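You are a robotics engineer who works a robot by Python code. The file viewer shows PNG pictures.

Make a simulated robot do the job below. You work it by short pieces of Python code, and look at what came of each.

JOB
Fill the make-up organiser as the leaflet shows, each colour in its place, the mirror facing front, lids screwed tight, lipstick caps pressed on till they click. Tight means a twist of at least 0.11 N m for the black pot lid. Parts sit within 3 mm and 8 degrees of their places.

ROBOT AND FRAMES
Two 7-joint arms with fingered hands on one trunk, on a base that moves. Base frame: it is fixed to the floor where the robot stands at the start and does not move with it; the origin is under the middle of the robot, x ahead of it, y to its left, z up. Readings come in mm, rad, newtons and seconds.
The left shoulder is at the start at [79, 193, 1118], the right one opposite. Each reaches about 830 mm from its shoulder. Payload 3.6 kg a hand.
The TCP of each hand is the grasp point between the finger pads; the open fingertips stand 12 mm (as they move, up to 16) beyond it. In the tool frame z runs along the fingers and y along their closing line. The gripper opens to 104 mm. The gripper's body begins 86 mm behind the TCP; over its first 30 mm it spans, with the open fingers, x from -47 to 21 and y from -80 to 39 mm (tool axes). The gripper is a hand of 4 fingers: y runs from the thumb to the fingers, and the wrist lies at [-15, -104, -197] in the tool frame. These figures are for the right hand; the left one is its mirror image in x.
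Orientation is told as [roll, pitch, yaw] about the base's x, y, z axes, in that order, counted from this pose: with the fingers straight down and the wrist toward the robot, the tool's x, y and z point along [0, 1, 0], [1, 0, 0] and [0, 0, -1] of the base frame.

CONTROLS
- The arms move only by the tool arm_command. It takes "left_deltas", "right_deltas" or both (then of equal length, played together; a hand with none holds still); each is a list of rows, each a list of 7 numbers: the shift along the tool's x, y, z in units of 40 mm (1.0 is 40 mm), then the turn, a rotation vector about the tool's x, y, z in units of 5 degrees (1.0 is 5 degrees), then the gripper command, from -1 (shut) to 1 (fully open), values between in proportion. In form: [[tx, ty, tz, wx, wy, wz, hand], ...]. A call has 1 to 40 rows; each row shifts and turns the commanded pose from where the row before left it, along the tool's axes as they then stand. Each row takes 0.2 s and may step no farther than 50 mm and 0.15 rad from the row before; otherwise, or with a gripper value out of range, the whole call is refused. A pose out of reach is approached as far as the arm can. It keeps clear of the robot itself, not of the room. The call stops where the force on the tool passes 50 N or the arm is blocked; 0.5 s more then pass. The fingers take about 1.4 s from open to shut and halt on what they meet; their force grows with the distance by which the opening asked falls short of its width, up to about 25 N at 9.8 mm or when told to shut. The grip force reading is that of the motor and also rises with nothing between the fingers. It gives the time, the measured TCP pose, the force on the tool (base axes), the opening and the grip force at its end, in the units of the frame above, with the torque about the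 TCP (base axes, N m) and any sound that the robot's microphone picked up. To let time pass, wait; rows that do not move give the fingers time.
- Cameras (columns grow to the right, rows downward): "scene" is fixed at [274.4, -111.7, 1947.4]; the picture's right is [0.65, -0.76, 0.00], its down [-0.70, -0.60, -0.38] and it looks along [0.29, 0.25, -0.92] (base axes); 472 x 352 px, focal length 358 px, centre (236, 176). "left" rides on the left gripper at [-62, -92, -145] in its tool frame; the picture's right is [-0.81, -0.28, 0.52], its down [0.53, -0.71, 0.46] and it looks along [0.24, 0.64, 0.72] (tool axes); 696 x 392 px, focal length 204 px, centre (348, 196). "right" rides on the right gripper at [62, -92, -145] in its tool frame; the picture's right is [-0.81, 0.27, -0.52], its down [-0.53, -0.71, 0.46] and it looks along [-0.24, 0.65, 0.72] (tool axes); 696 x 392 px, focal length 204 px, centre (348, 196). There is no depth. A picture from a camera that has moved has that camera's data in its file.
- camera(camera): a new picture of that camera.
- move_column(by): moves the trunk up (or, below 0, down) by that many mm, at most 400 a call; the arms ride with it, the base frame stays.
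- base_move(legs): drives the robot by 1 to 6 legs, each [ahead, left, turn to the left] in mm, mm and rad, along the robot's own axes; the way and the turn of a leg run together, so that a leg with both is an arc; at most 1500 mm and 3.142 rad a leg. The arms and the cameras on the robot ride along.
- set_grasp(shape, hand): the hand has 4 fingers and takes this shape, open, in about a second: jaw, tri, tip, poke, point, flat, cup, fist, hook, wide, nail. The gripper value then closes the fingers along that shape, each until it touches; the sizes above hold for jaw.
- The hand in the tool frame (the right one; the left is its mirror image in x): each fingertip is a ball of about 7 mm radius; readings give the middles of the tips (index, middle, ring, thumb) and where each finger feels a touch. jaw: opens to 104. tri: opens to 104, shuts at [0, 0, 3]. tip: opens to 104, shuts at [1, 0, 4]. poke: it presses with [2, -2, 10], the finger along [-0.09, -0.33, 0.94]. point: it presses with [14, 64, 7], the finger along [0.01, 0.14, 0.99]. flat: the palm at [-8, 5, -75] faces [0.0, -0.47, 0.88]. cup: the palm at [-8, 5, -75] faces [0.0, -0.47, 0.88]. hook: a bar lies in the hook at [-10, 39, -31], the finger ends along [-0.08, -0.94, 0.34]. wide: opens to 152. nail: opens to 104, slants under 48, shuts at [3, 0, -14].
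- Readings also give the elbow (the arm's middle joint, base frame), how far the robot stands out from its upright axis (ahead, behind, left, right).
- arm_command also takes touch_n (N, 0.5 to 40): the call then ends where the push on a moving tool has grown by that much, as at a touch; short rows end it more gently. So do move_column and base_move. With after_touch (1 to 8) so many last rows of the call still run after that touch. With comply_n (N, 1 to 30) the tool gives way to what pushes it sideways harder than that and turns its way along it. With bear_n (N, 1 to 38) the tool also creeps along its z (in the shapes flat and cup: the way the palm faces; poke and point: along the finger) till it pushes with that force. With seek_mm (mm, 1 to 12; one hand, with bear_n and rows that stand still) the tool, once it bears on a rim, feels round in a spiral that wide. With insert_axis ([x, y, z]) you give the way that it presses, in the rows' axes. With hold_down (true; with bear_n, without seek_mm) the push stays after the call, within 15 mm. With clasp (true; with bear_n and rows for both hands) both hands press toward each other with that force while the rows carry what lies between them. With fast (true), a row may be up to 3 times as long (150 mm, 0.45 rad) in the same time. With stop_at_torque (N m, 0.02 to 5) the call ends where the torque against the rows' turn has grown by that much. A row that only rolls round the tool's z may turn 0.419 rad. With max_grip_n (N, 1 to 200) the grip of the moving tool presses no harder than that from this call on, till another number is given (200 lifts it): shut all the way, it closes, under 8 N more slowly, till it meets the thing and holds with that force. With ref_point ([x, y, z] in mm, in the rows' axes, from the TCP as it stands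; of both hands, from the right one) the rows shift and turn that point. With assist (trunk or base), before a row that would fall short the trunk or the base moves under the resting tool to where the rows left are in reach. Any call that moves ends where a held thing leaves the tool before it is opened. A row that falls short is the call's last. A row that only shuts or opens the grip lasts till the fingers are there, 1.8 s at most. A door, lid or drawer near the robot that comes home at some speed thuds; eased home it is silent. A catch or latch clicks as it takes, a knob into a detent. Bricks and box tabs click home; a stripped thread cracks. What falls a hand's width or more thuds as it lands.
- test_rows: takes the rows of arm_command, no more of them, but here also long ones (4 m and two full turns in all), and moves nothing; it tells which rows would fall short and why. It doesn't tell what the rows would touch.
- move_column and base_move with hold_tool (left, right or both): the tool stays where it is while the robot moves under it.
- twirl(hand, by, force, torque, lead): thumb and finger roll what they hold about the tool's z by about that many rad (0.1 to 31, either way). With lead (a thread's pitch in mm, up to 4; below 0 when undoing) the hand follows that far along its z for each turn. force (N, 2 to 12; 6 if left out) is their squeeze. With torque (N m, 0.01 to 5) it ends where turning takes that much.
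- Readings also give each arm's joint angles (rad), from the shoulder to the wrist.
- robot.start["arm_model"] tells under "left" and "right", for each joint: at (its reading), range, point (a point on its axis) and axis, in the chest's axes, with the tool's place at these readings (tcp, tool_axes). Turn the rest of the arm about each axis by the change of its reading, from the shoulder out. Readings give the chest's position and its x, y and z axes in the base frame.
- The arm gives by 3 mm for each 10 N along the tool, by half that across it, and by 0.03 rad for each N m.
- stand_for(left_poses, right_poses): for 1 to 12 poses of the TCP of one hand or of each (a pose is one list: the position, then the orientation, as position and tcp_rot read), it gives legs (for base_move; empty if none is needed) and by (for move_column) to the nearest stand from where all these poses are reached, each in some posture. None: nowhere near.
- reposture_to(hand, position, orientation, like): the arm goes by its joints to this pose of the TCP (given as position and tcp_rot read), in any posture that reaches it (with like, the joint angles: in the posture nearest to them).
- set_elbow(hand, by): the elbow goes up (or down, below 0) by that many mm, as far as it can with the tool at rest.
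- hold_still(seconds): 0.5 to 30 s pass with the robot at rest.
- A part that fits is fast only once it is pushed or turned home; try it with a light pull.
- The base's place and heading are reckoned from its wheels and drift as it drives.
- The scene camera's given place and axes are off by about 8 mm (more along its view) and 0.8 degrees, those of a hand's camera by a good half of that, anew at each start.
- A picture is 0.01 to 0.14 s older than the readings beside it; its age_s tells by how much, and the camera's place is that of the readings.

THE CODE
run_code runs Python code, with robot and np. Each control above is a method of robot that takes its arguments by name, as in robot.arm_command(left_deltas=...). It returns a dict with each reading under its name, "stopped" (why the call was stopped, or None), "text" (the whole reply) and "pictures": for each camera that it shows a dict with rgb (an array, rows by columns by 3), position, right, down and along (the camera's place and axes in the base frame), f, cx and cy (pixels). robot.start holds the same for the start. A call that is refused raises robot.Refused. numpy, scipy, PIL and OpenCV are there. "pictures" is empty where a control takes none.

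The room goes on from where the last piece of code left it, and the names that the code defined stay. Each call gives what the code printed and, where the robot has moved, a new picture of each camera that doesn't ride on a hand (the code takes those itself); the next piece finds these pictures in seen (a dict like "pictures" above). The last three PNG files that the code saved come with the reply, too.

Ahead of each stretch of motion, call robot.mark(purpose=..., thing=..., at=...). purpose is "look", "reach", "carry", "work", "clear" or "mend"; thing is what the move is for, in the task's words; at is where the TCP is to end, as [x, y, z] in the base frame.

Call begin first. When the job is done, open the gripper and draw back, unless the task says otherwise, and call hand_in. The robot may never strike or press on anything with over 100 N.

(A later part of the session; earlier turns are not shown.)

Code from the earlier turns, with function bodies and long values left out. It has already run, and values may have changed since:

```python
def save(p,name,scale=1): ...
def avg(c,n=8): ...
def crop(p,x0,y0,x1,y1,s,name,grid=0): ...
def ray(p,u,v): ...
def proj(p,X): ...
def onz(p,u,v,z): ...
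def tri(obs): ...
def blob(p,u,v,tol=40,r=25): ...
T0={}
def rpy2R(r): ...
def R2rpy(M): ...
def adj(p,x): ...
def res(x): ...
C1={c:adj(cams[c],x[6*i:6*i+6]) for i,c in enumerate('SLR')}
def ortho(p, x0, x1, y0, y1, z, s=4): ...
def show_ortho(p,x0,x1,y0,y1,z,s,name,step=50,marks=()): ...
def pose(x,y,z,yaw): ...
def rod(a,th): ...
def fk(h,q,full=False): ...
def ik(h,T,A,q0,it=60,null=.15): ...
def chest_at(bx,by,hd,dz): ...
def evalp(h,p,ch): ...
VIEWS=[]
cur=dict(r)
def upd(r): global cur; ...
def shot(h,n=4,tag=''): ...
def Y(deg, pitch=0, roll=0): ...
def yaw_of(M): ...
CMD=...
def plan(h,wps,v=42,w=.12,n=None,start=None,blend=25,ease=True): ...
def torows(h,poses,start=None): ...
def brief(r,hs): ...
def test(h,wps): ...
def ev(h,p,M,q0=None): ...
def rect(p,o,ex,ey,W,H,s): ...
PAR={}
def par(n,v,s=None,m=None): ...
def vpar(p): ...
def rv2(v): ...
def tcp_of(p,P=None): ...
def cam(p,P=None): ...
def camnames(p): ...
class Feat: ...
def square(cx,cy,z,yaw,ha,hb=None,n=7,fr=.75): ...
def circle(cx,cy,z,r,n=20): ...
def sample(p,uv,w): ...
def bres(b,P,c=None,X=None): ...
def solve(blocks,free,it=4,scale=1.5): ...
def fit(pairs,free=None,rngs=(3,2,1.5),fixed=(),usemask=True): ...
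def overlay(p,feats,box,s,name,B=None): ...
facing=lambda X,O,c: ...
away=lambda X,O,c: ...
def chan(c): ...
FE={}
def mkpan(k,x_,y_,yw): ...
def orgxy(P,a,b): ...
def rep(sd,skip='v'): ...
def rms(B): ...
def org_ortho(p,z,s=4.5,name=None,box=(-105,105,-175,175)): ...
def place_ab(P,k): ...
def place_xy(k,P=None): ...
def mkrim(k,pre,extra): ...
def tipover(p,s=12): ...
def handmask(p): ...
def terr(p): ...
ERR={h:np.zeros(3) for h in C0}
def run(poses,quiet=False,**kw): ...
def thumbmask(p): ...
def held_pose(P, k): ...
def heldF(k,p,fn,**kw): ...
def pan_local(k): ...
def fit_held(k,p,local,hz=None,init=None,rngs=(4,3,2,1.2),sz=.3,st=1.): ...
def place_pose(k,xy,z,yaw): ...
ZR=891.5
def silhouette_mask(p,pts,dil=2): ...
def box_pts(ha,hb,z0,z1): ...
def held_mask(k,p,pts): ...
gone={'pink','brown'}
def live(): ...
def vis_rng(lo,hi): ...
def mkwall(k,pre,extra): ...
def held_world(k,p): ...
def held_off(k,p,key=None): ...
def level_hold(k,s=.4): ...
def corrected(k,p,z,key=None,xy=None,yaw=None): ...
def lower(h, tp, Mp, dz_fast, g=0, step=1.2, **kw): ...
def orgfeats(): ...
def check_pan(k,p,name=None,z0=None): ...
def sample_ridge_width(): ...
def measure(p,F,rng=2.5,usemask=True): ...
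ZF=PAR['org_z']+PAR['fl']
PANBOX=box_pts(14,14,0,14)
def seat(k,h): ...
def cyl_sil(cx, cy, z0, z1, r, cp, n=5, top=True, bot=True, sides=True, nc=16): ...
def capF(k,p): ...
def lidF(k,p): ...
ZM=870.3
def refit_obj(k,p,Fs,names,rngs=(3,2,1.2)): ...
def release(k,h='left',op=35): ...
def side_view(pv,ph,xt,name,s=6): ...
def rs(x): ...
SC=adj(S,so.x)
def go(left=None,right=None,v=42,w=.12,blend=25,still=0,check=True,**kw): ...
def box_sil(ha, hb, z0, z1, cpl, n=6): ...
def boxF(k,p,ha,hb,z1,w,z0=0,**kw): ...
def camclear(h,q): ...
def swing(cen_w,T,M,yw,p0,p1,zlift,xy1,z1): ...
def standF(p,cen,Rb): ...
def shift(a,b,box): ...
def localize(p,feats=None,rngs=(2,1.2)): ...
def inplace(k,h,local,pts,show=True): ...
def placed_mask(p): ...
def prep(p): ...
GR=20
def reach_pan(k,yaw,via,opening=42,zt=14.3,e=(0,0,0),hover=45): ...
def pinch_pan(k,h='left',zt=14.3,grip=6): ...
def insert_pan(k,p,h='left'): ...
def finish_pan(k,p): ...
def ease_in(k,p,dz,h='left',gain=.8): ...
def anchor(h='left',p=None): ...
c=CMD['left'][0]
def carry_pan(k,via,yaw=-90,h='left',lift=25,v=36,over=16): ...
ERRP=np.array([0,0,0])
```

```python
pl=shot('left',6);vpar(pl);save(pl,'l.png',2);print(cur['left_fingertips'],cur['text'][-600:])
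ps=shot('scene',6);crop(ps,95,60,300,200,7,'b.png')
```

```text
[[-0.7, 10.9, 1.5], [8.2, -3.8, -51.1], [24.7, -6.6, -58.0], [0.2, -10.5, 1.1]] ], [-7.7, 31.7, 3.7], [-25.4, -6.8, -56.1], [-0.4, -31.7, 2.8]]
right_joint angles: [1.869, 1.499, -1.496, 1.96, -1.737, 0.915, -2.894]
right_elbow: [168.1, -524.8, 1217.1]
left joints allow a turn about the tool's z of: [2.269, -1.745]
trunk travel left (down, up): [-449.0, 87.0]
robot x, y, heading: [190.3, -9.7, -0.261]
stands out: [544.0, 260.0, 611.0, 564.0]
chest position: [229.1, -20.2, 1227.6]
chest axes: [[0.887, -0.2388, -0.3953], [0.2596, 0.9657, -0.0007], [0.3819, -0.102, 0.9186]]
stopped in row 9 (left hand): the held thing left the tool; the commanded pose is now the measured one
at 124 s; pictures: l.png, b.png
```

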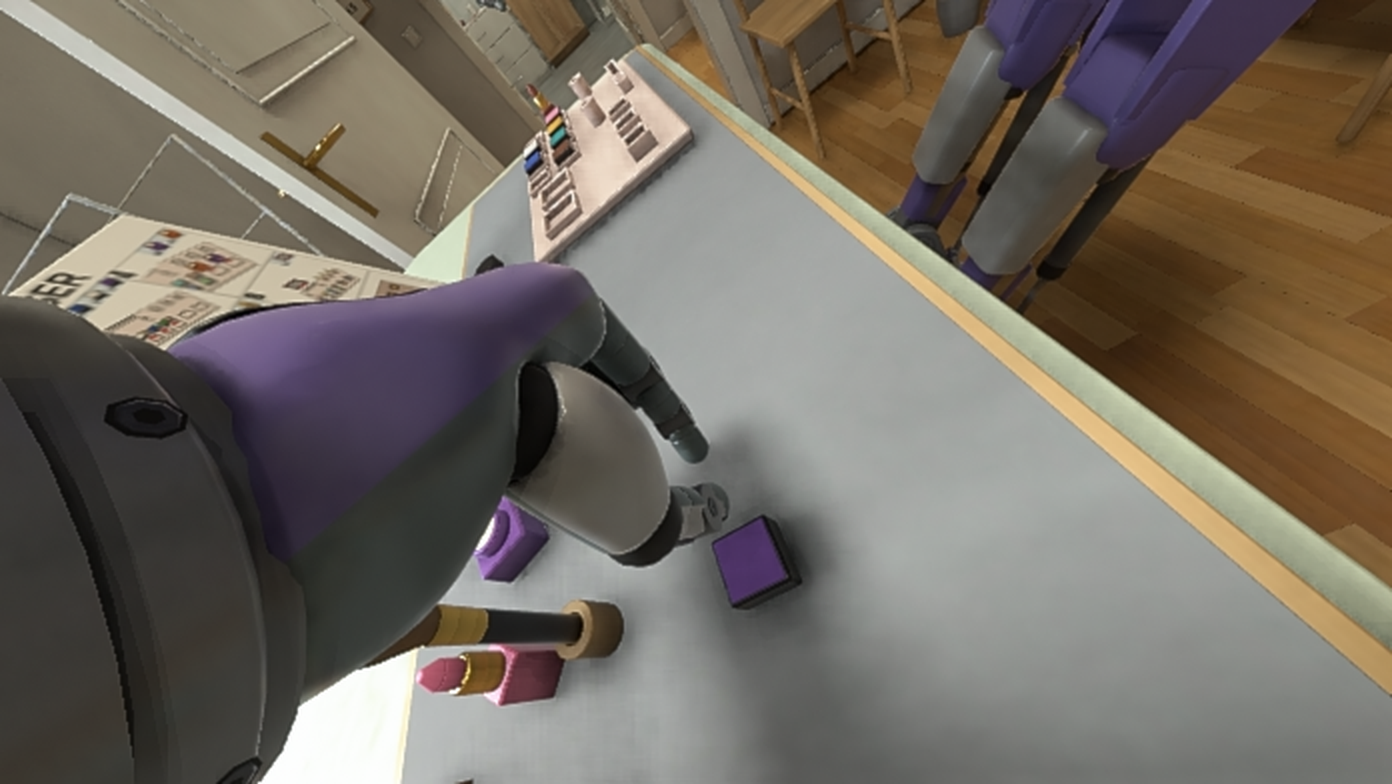

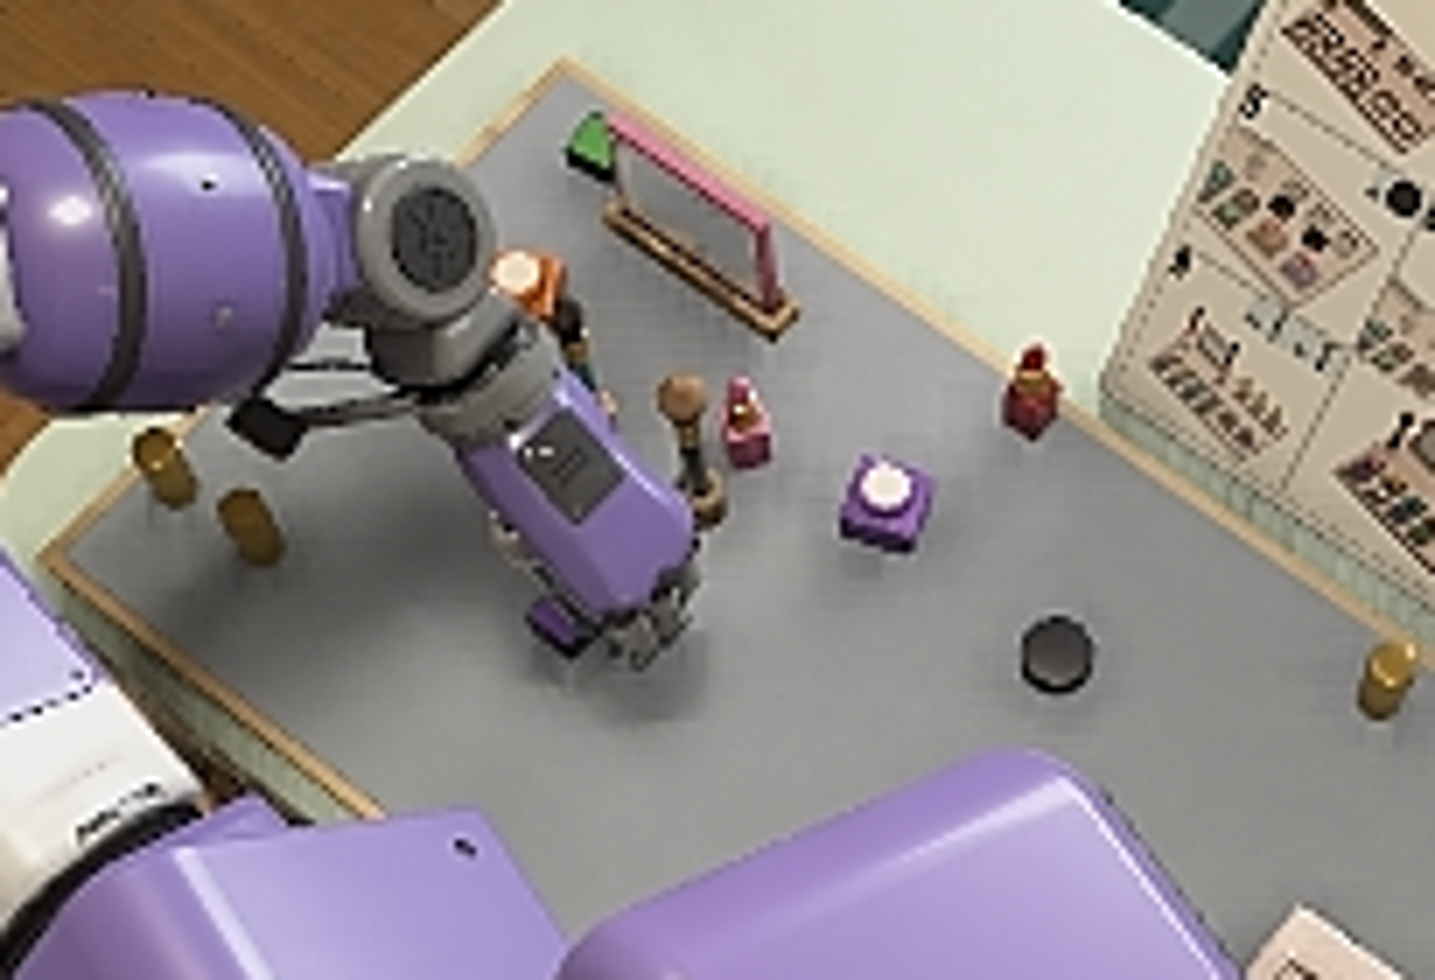

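```python
T,M=tcp_of(pl);CMD['left']=[np.array(T),M.copy(),8.];c=cam(pl)
cs=np.array([onz(c,u/2,v/2,884.2) for u,v in((713,542),(761,518),(786,578),(733,605))]);print(cs.mean(0))
par('purple_x',cs.mean(0)[0]);par('purple_y',cs.mean(0)[1]);par('purple_a',(np.degrees(np.arctan2(*(cs[1]-cs[0])[1::-1]))+45)%90-45);gone.discard('purple')
B,sd=refit_obj('purple',pl,FE['purple'],['purple_x','purple_y','purple_a']);rep(sd)
Mg=Y(PAR['purple_a']-90);tg=np.array([PAR['purple_x'],PAR['purple_y'],ZM+13.6])+Mg@np.array([0,1,0])
robot.mark(purpose='mend',thing='purple pan',at=list(tg))
ps_=[(T+(np.r_[tg[:2],T[2]-2]-T)*f,Mg,g) for f,g in((.2,22),(.6,36),(.92,42),(1,42))]+[(tg+[0,0,k],Mg,42) for k in(16,7,2,0)]
r=run({'left':ps_})
GR=0
pinch_pan('purple',zt=13.5,grip=12)
```

```text
[558.65 363.93 884.2 ]
purple_x 558.32(0.09)  purple_y 364.11(0.09)  purple_a 0.84(0.61)
t 126.0 stopped None
 left pos [559.3 363.  883.4] err [ 0.97 -0.11 -0.5 ] rot_err [ 0.05  0.29 -0.05] yaw -89.2 F [0.7, 0.2, 0.7] Tq [0.02, -0.01, -0.05] w 41.8 gf 0.1 q [ 1.17  1.83 -1.44  1.72  2.5  -0.97 -1.93] elbow [ 346.  467. 1258.]
  | left joints allow a turn about the tool's z of: [2.094, -1.745]
correction [-0.36  0.38 -0.14] 0.8 29
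t 127.3 stopped None
 left pos [559.2 363.1 883.6] err [ 0.87 -0.01 -0.3 ] rot_err [ 0.05  0.29 -0.05] yaw -89.2 F [0.7, 0.3, -0.6] Tq [-0.04, 0.0, -0.02] w 25.4 gf 11.6 q [ 1.17  1.83 -1.44  1.72  2.49 -0.97 -1.93] elbow [ 346.  467. 1258.]
  | left_mean force: [-0.18, -0.3, 0.29]
  | left_touch: [[-0.4, 12.2, 4.1], -, -, [-0.5, -15.5, 2.0]]
  | right_mean force: [0.07, 0.07, 0.01]
  | left joints allow a turn about the tool's z of: [2.094, -1.745]
[[0.3, 16.7, 2.9], [9.1, -3.6, -48.8], [24.4, -6.9, -57.1], [0.4, -21.3, 2.7]]
purple in hand: x -0.11(0.15) y -1.38(0.22) z 13.66(0.29) a 0.27(0.65) rx -0.02(0.28) ry -0.20(0.28) n 32 res 0.20
at 127 s; pictures: scene, a.png
```

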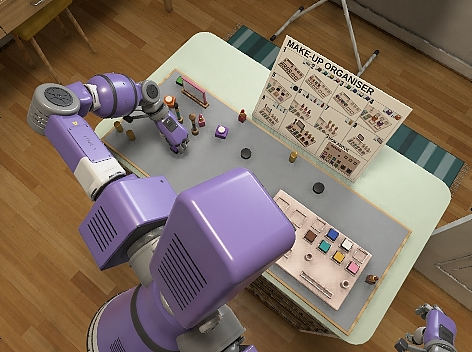

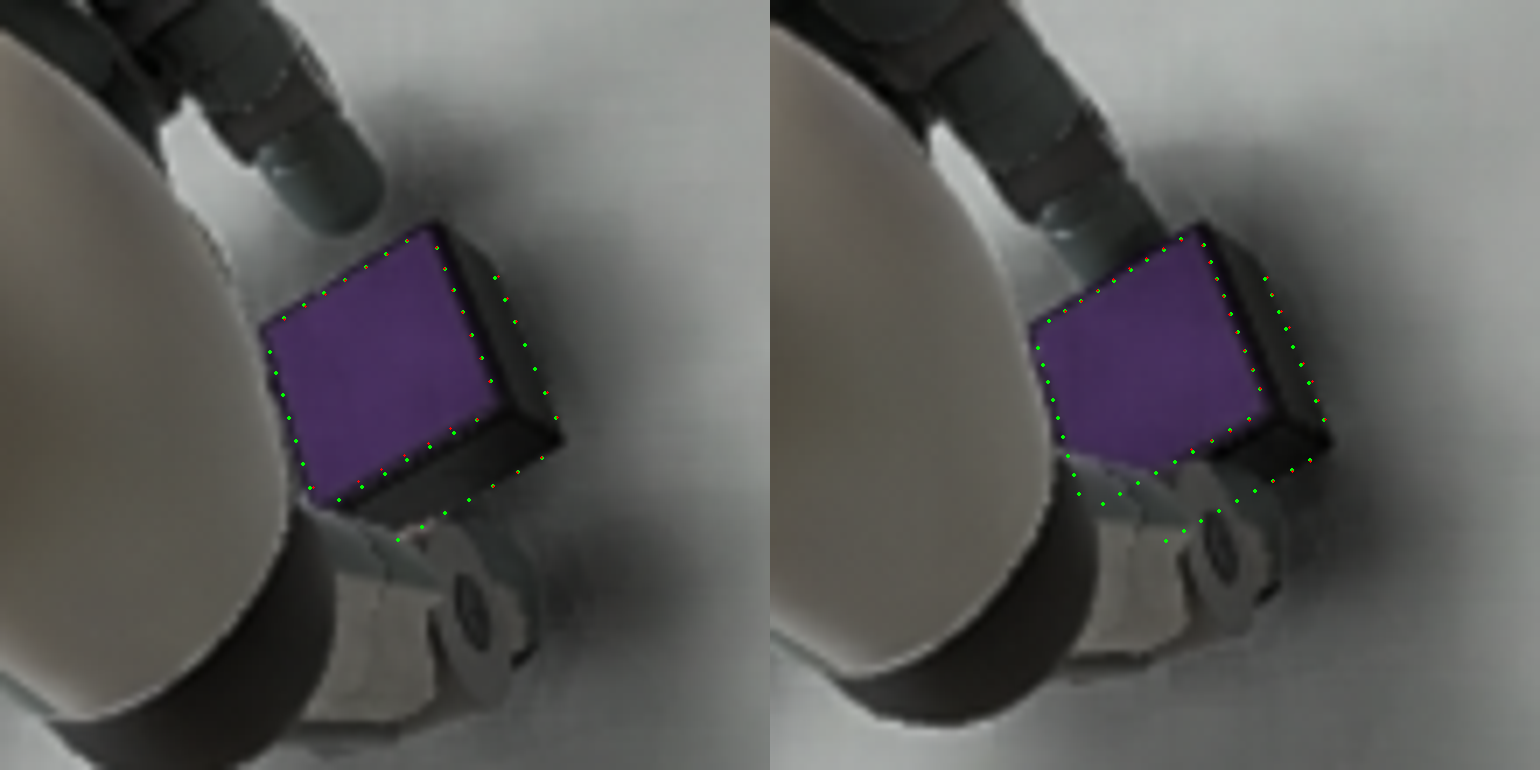

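```python
ERRP=np.array([0.5,-.5,-2])
pl=carry_pan('purple',[((585,190,902),Y(-89),GR),((615,60,922),Y(-90),GR),((650,-100,928),Y(-89),GR)],lift=14,v=31)
```

```text
t 132.7 stopped None
 left pos [ 655.  -305.3  912.3] err [-1.56 -2.08 -1.86] rot_err [-0.08  0.03 -0.16] yaw -88.4 F [-0.1, -0.3, 0.1] Tq [-0.02, -0.03, -0.02] w 24.5 gf 11.9 q [ 1.56  0.05 -1.28  1.2   1.23 -1.02 -0.25] elbow [ 571.   76. 1102.]
  | left_touch: [[-0.3, 12.7, 4.2], -, -, [0.5, -14.6, 3.0]]
  | left joints allow a turn about the tool's z of: [0.698, -1.92]
{73: (91, 0.16)}
purple in hand: x 0.19(0.18) y -0.72(0.23) z 13.76(0.29) a -0.05(0.70) rx 0.13(0.37) ry -0.22(0.38) n 26 res 0.16
off from place [-0.82 -1.23]  z 899.5  yaw off -0.22 tilt [0.11 0.04]
[0.88, 1.0, 0.44, -0.03, 1.45, 4.24] [[0.7, 17.2, 4.2], [8.7, -1.2, -59.2], [24.6, -3.8, -65.7], [0.5, -19.6, 2.5]]
at 133 s; pictures: scene, a.png
```

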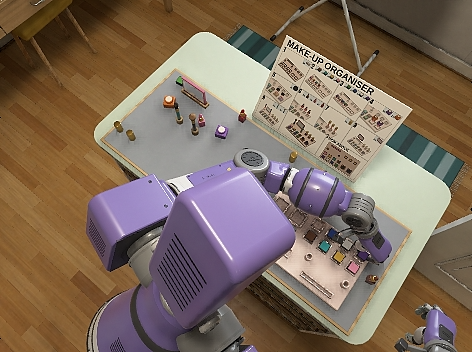

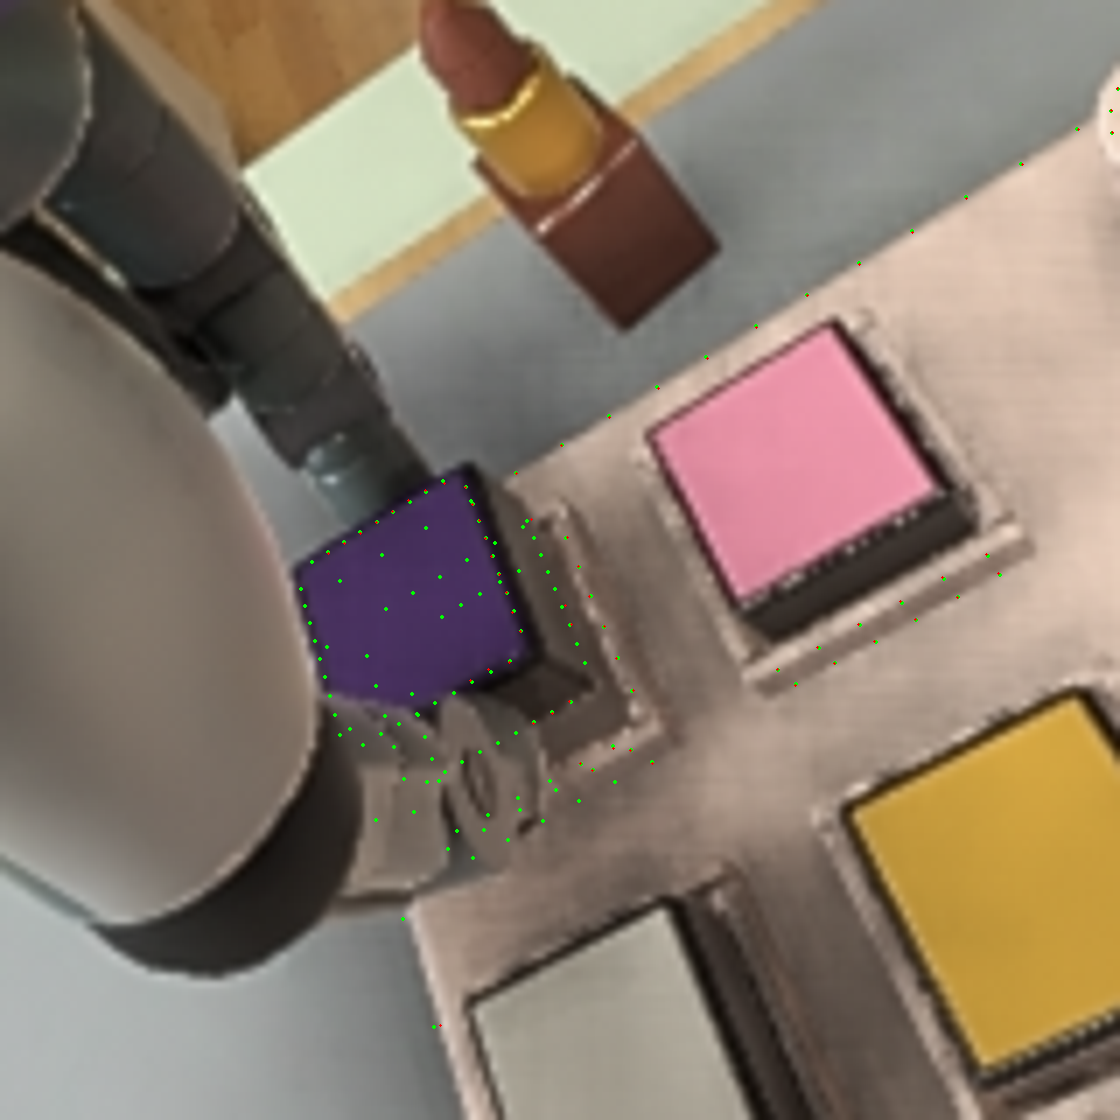

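```python
def insert_pan(k,p,h='left'):
    tp,Mp=corrected(k,p,ZF+2.8)
    tp[2]=max(tp[2],891.4+11.5-ERR[h][2])
    r=lower(h,tp,Mp,892.6-(tp[2]+ERR[h][2]-PAR[k+'_hz']),g=GR,touch_n=3)
    return inplace(k,h,pan_local(k),PANBOX)
print(finish_pan('purple',pl))
```

```text
off from place [-0.82 -1.23]  z 899.5  yaw off -0.22 tilt [0.11 0.04]
t 134.1 stopped None
 left pos [ 655.9 -303.2  902.6] err [-1.45 -1.21 -1.2 ] rot_err [-0.4   0.13 -0.38] yaw -88.4 F [-1.1, -0.5, -0.2] Tq [0.0, -0.04, -0.01] w 24.5 gf 12.2 q [ 1.54  0.05 -1.28  1.19  1.23 -1.   -0.27] elbow [ 575.   73. 1096.]
  | left_touch: [[0.3, 12.5, 3.7], -, -, [-0.2, -15.0, 3.0]]
  | left joints allow a turn about the tool's z of: [0.698, -1.92]
{74: (80, 0.18)}
purple in hand: x 0.16(0.17) y -0.65(0.23) z 13.77(0.29) a 0.02(0.69) rx 0.08(0.36) ry -0.26(0.38) n 27 res 0.17
off from place [0.45 0.1 ]  z 888.7  yaw off -0.13 tilt [-0.    0.31]
purple seat: off [0.14 0.  ] dz -0.4 yaw 0.1 tilt 1.4 1.7
True
at 136 s; pictures: scene, a.png
```

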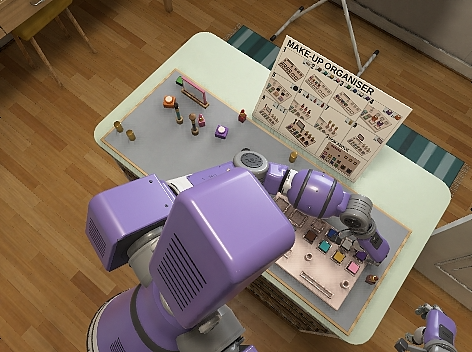

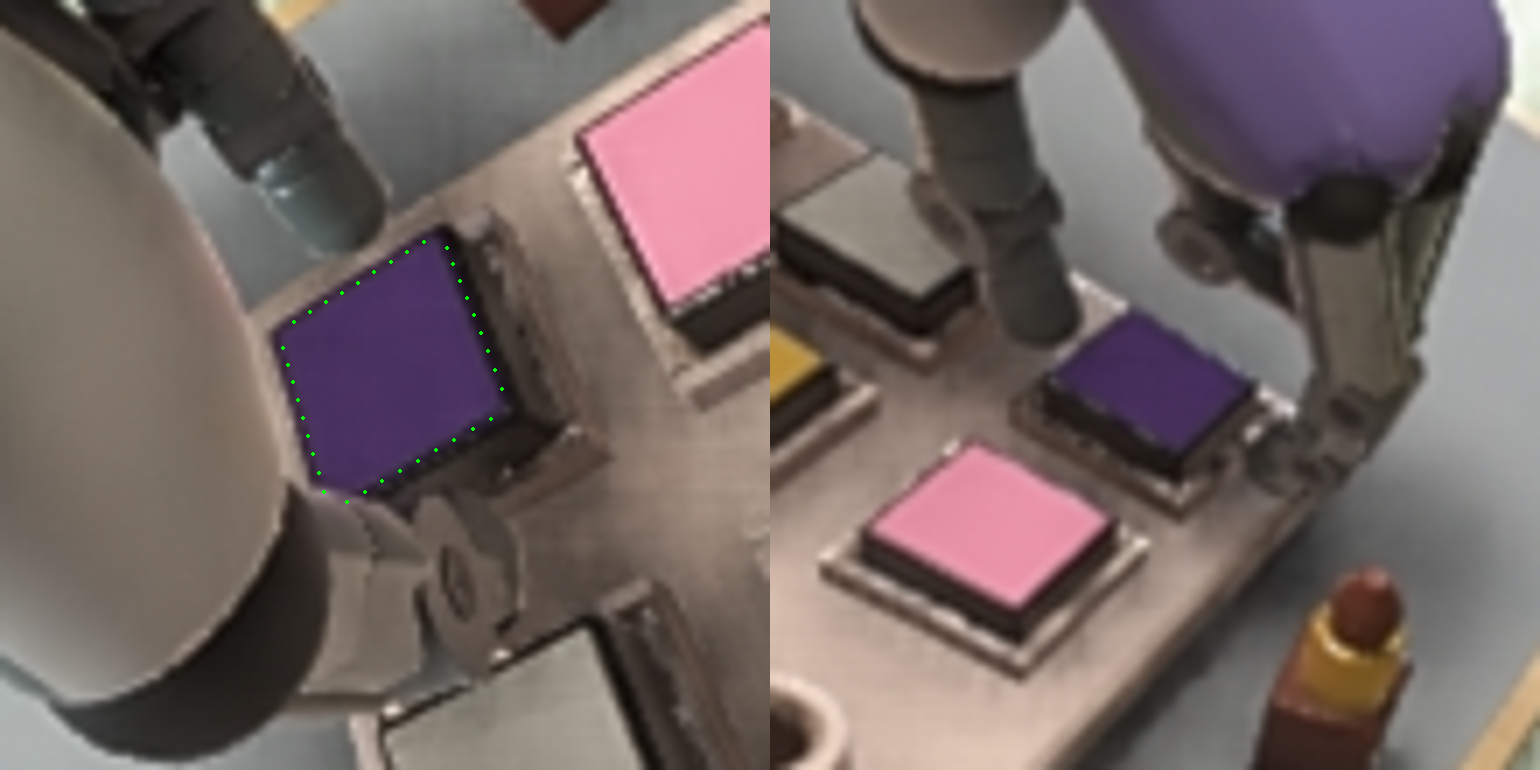

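```python
crop(VIEWS[7],270,235,400,392,9,'a.png',10)
crop(VIEWS[5],340,245,470,392,9,'b.png',10)
crop(VIEWS[10],180,240,330,392,9,'c.png',10)
```

```text
at 136 s; pictures: a.png, b.png, c.png
```

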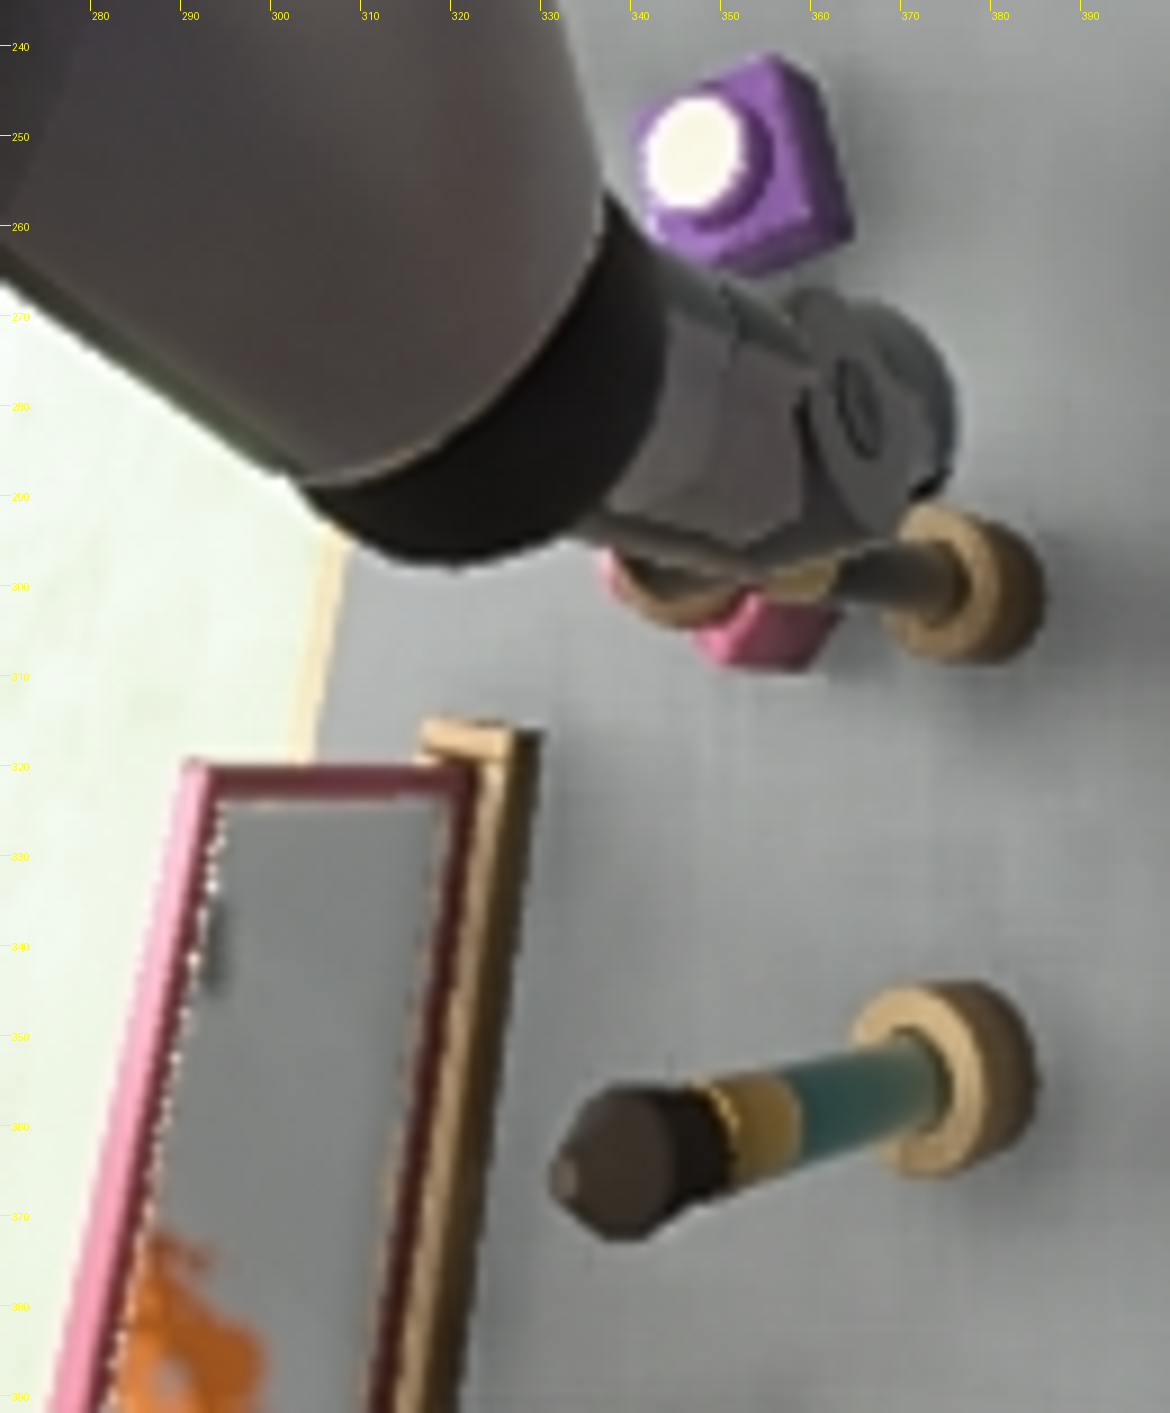

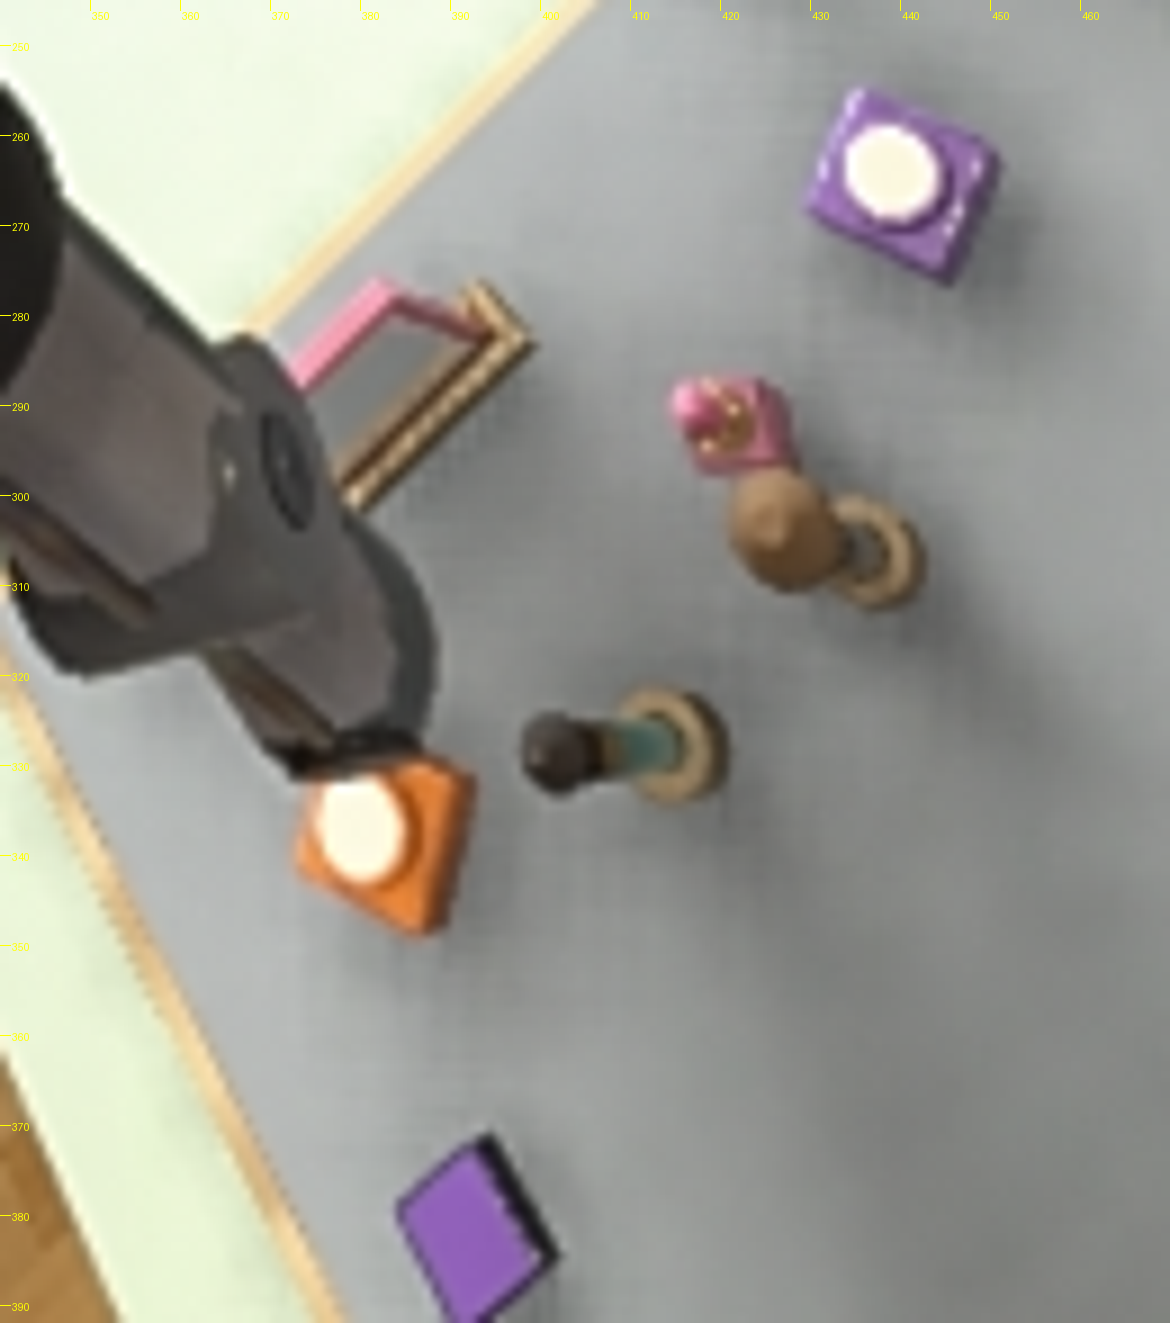

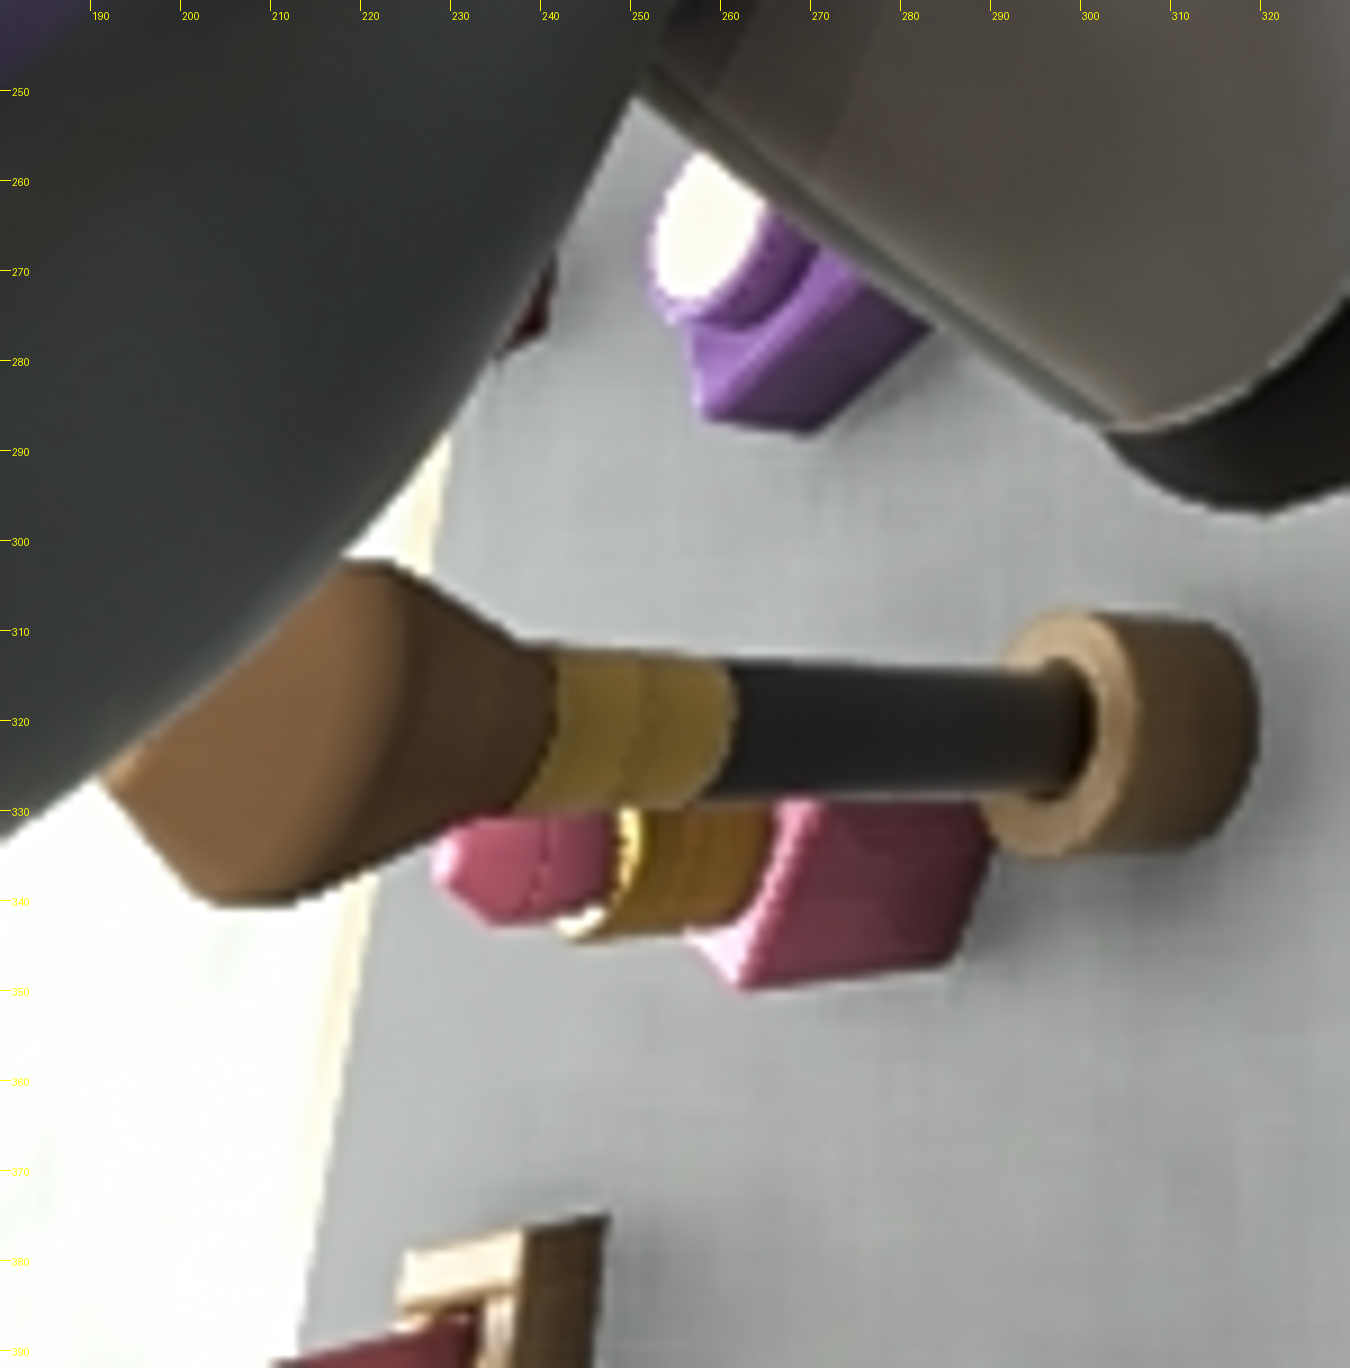

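```python
c5,c7,c10=cam(VIEWS[5]),cam(VIEWS[7]),cam(VIEWS[10])
print('brT tip',tri([(c7,332.6,366.2),(c5,399.5,328.3),(SC,175.8,103.5)]))
print('brK tip',tri([(c10,192.5,326.5),(c5,425.5,303),(SC,192,116)]))
print('mirror TR',tri([(c7,292,319.3),(c5,383,277),(SC,204.5,92)]))
print('pink tip',tri([(c10,228.5,336),(c5,416,290),(SC,200.7,114.3)]))
print('ppot',tri([(c7,347,251.8),(c5,439,264),(SC,)+T0['ppot'][0][1:]]))
print('opot',tri([(c5,380,337),(SC,)+T0['opot'][0][1:]]))
print('cupT',tri([(c7,371.5,355.3),(c5,413.3,327.5)]),'cupK',tri([(c7,374.5,299.5),(c5,436,306),(c10,297.5,321.5)]))
for z in(946,950,954): print('mirror TL',onz(SC,181.5,77,z))
print('stand',onz(c7,330.2,316,870.3),onz(c10,247.7,374.8,870.3),onz(SC,181.2,91.5,876))
show_ortho(SC,720,810,480,580,884.2,9,'a.png',10)
def rect_old():
    return show_ortho(C1['L'],700,810,470,580,895,8,'b.png',10)
rect_old()
```

```text
brT tip (array([646.51, 428.69, 983.58]), [[0.9, -0.7], [-0.0, -0.1], [-0.1, -0.3]])
brK tip (array([647.57, 359.2 , 985.2 ]), [[4.6, -4.7], [0.0, 0.7], [-0.0, -1.0]])
mirror TR (array([751.02, 402.29, 953.71]), [[-0.4, 0.4], [0.0, -0.3], [-0.1, 0.2]])
pink tip (array([687.57, 363.52, 935.04]), [[-0.0, 0.2], [0.1, -0.1], [-0.1, -0.0]])
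ppot (array([703.34, 287.12, 901.45]), [[-0.1, 0.0], [0.0, 0.1], [0.0, 0.0]])
opot (array([673.51, 502.89, 903.54]), [[0.0, -0.3], [-0.2, 0.0]])
cupT (array([646.03, 428.85, 889.76]), [[0.0, -0.0], [-0.0, 0.0]]) cupK (array([647.63, 358.22, 890.07]), [[-0.2, 0.0], [-0.1, 0.1], [0.3, -0.5]])
mirror TL [749.43 506.31 946.  ]
mirror TL [747.56 503.89 950.  ]
mirror TL [745.7  501.47 954.  ]
stand [740.55 394.38 870.3 ] [738.76 394.88 870.3 ] [735.69 506.52 876.  ]
at 136 s; pictures: a.png, b.png
```

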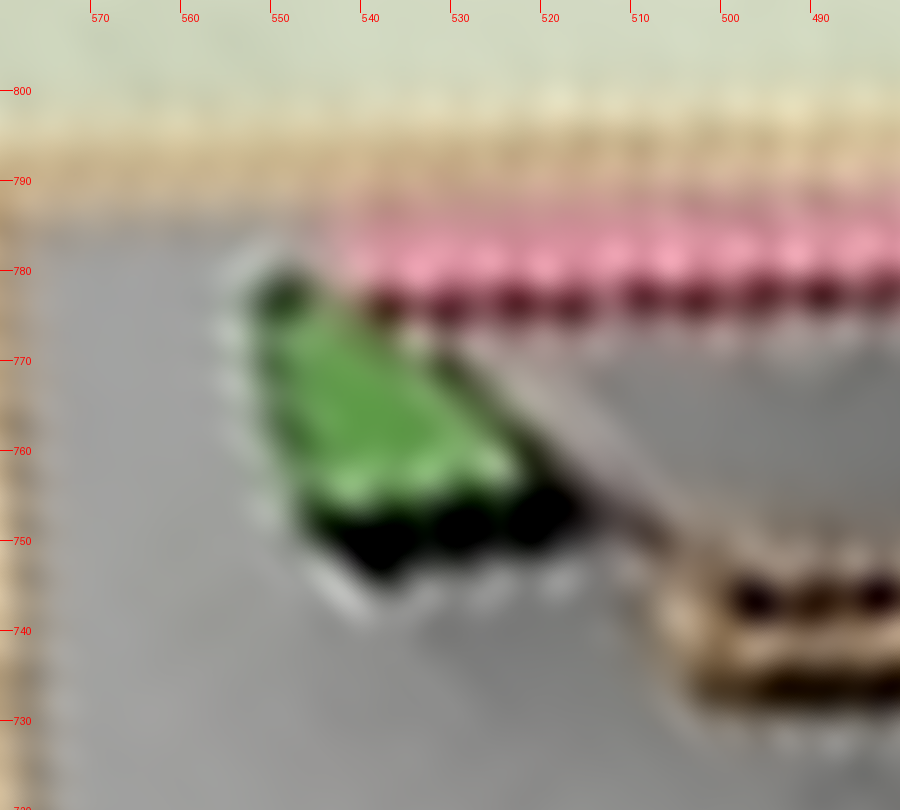

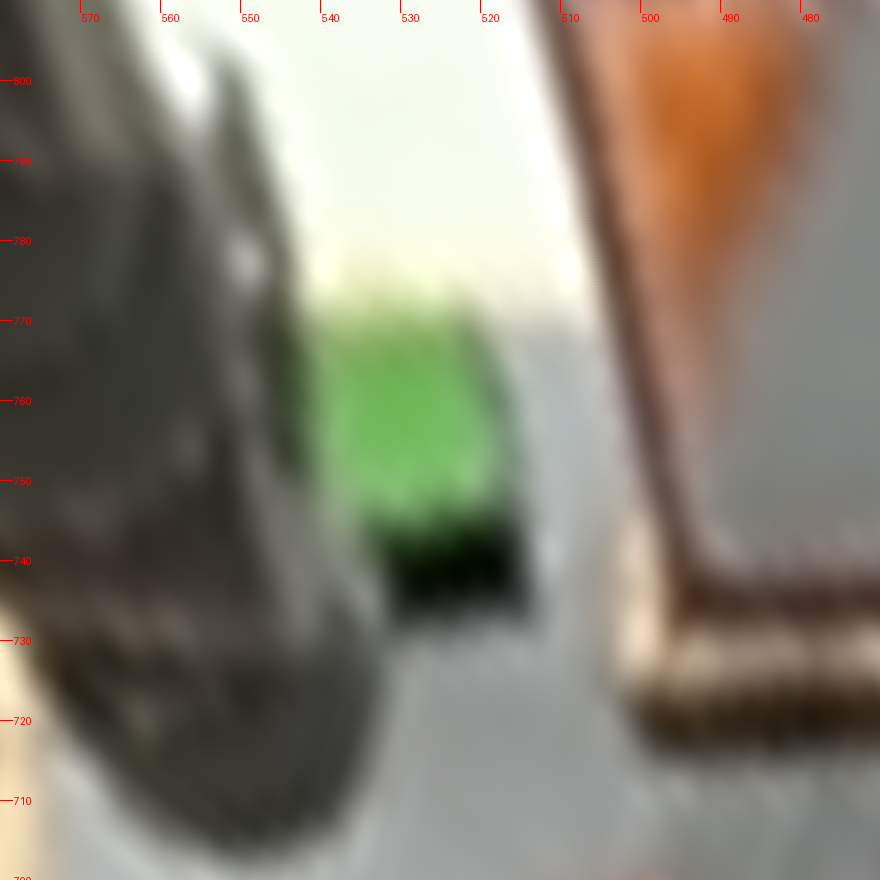

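```python
par('green_x',768);par('green_y',535);par('green_a',10)
c=CMD['left'][0];Mg=Y(10,-10)
robot.mark(purpose='reach',thing='green pan',at=[768,535,884])
r=go(left=[(c+[0,0,38],None,38),((610,60,940),Y(-88),42),((556,320,945),Y(-70),42),((558,450,950),Y(-30,-4),42),((630,548,950),Y(4,-10),42),((766,542,935),Mg,42)],blend=22,v=45)
pl=shot('left',6);vpar(pl);save(pl,'l.png',2)
B,sd=refit_obj('green',pl,FE['green'],['green_x','green_y','green_a'],rngs=(5,3,2,1.2));rep(sd)
overlay(pl,FE['green'],(290,170,490,330),7,'a.png',B)
```

```text
t 142.2 stopped None
 left pos [768.1 540.1 933.9] err [ 2.1 -1.9 -1.1] rot_err [-0.08 -0.01 -0.03] yaw 10.0 F [0.5, -0.1, -0.1] Tq [-0.02, 0.01, -0.02] w 41.8 gf 0.1 q [ 1.29  1.57 -1.26  1.01  2.15 -0.67 -0.32] elbow [ 405.  450. 1210.]
  | left joints allow a turn about the tool's z of: [0.524, -1.92]
green_x 766.37(0.11)  green_y 537.83(0.12)  green_a 9.74(0.78)
at 142 s; pictures: scene, l.png, a.png
```

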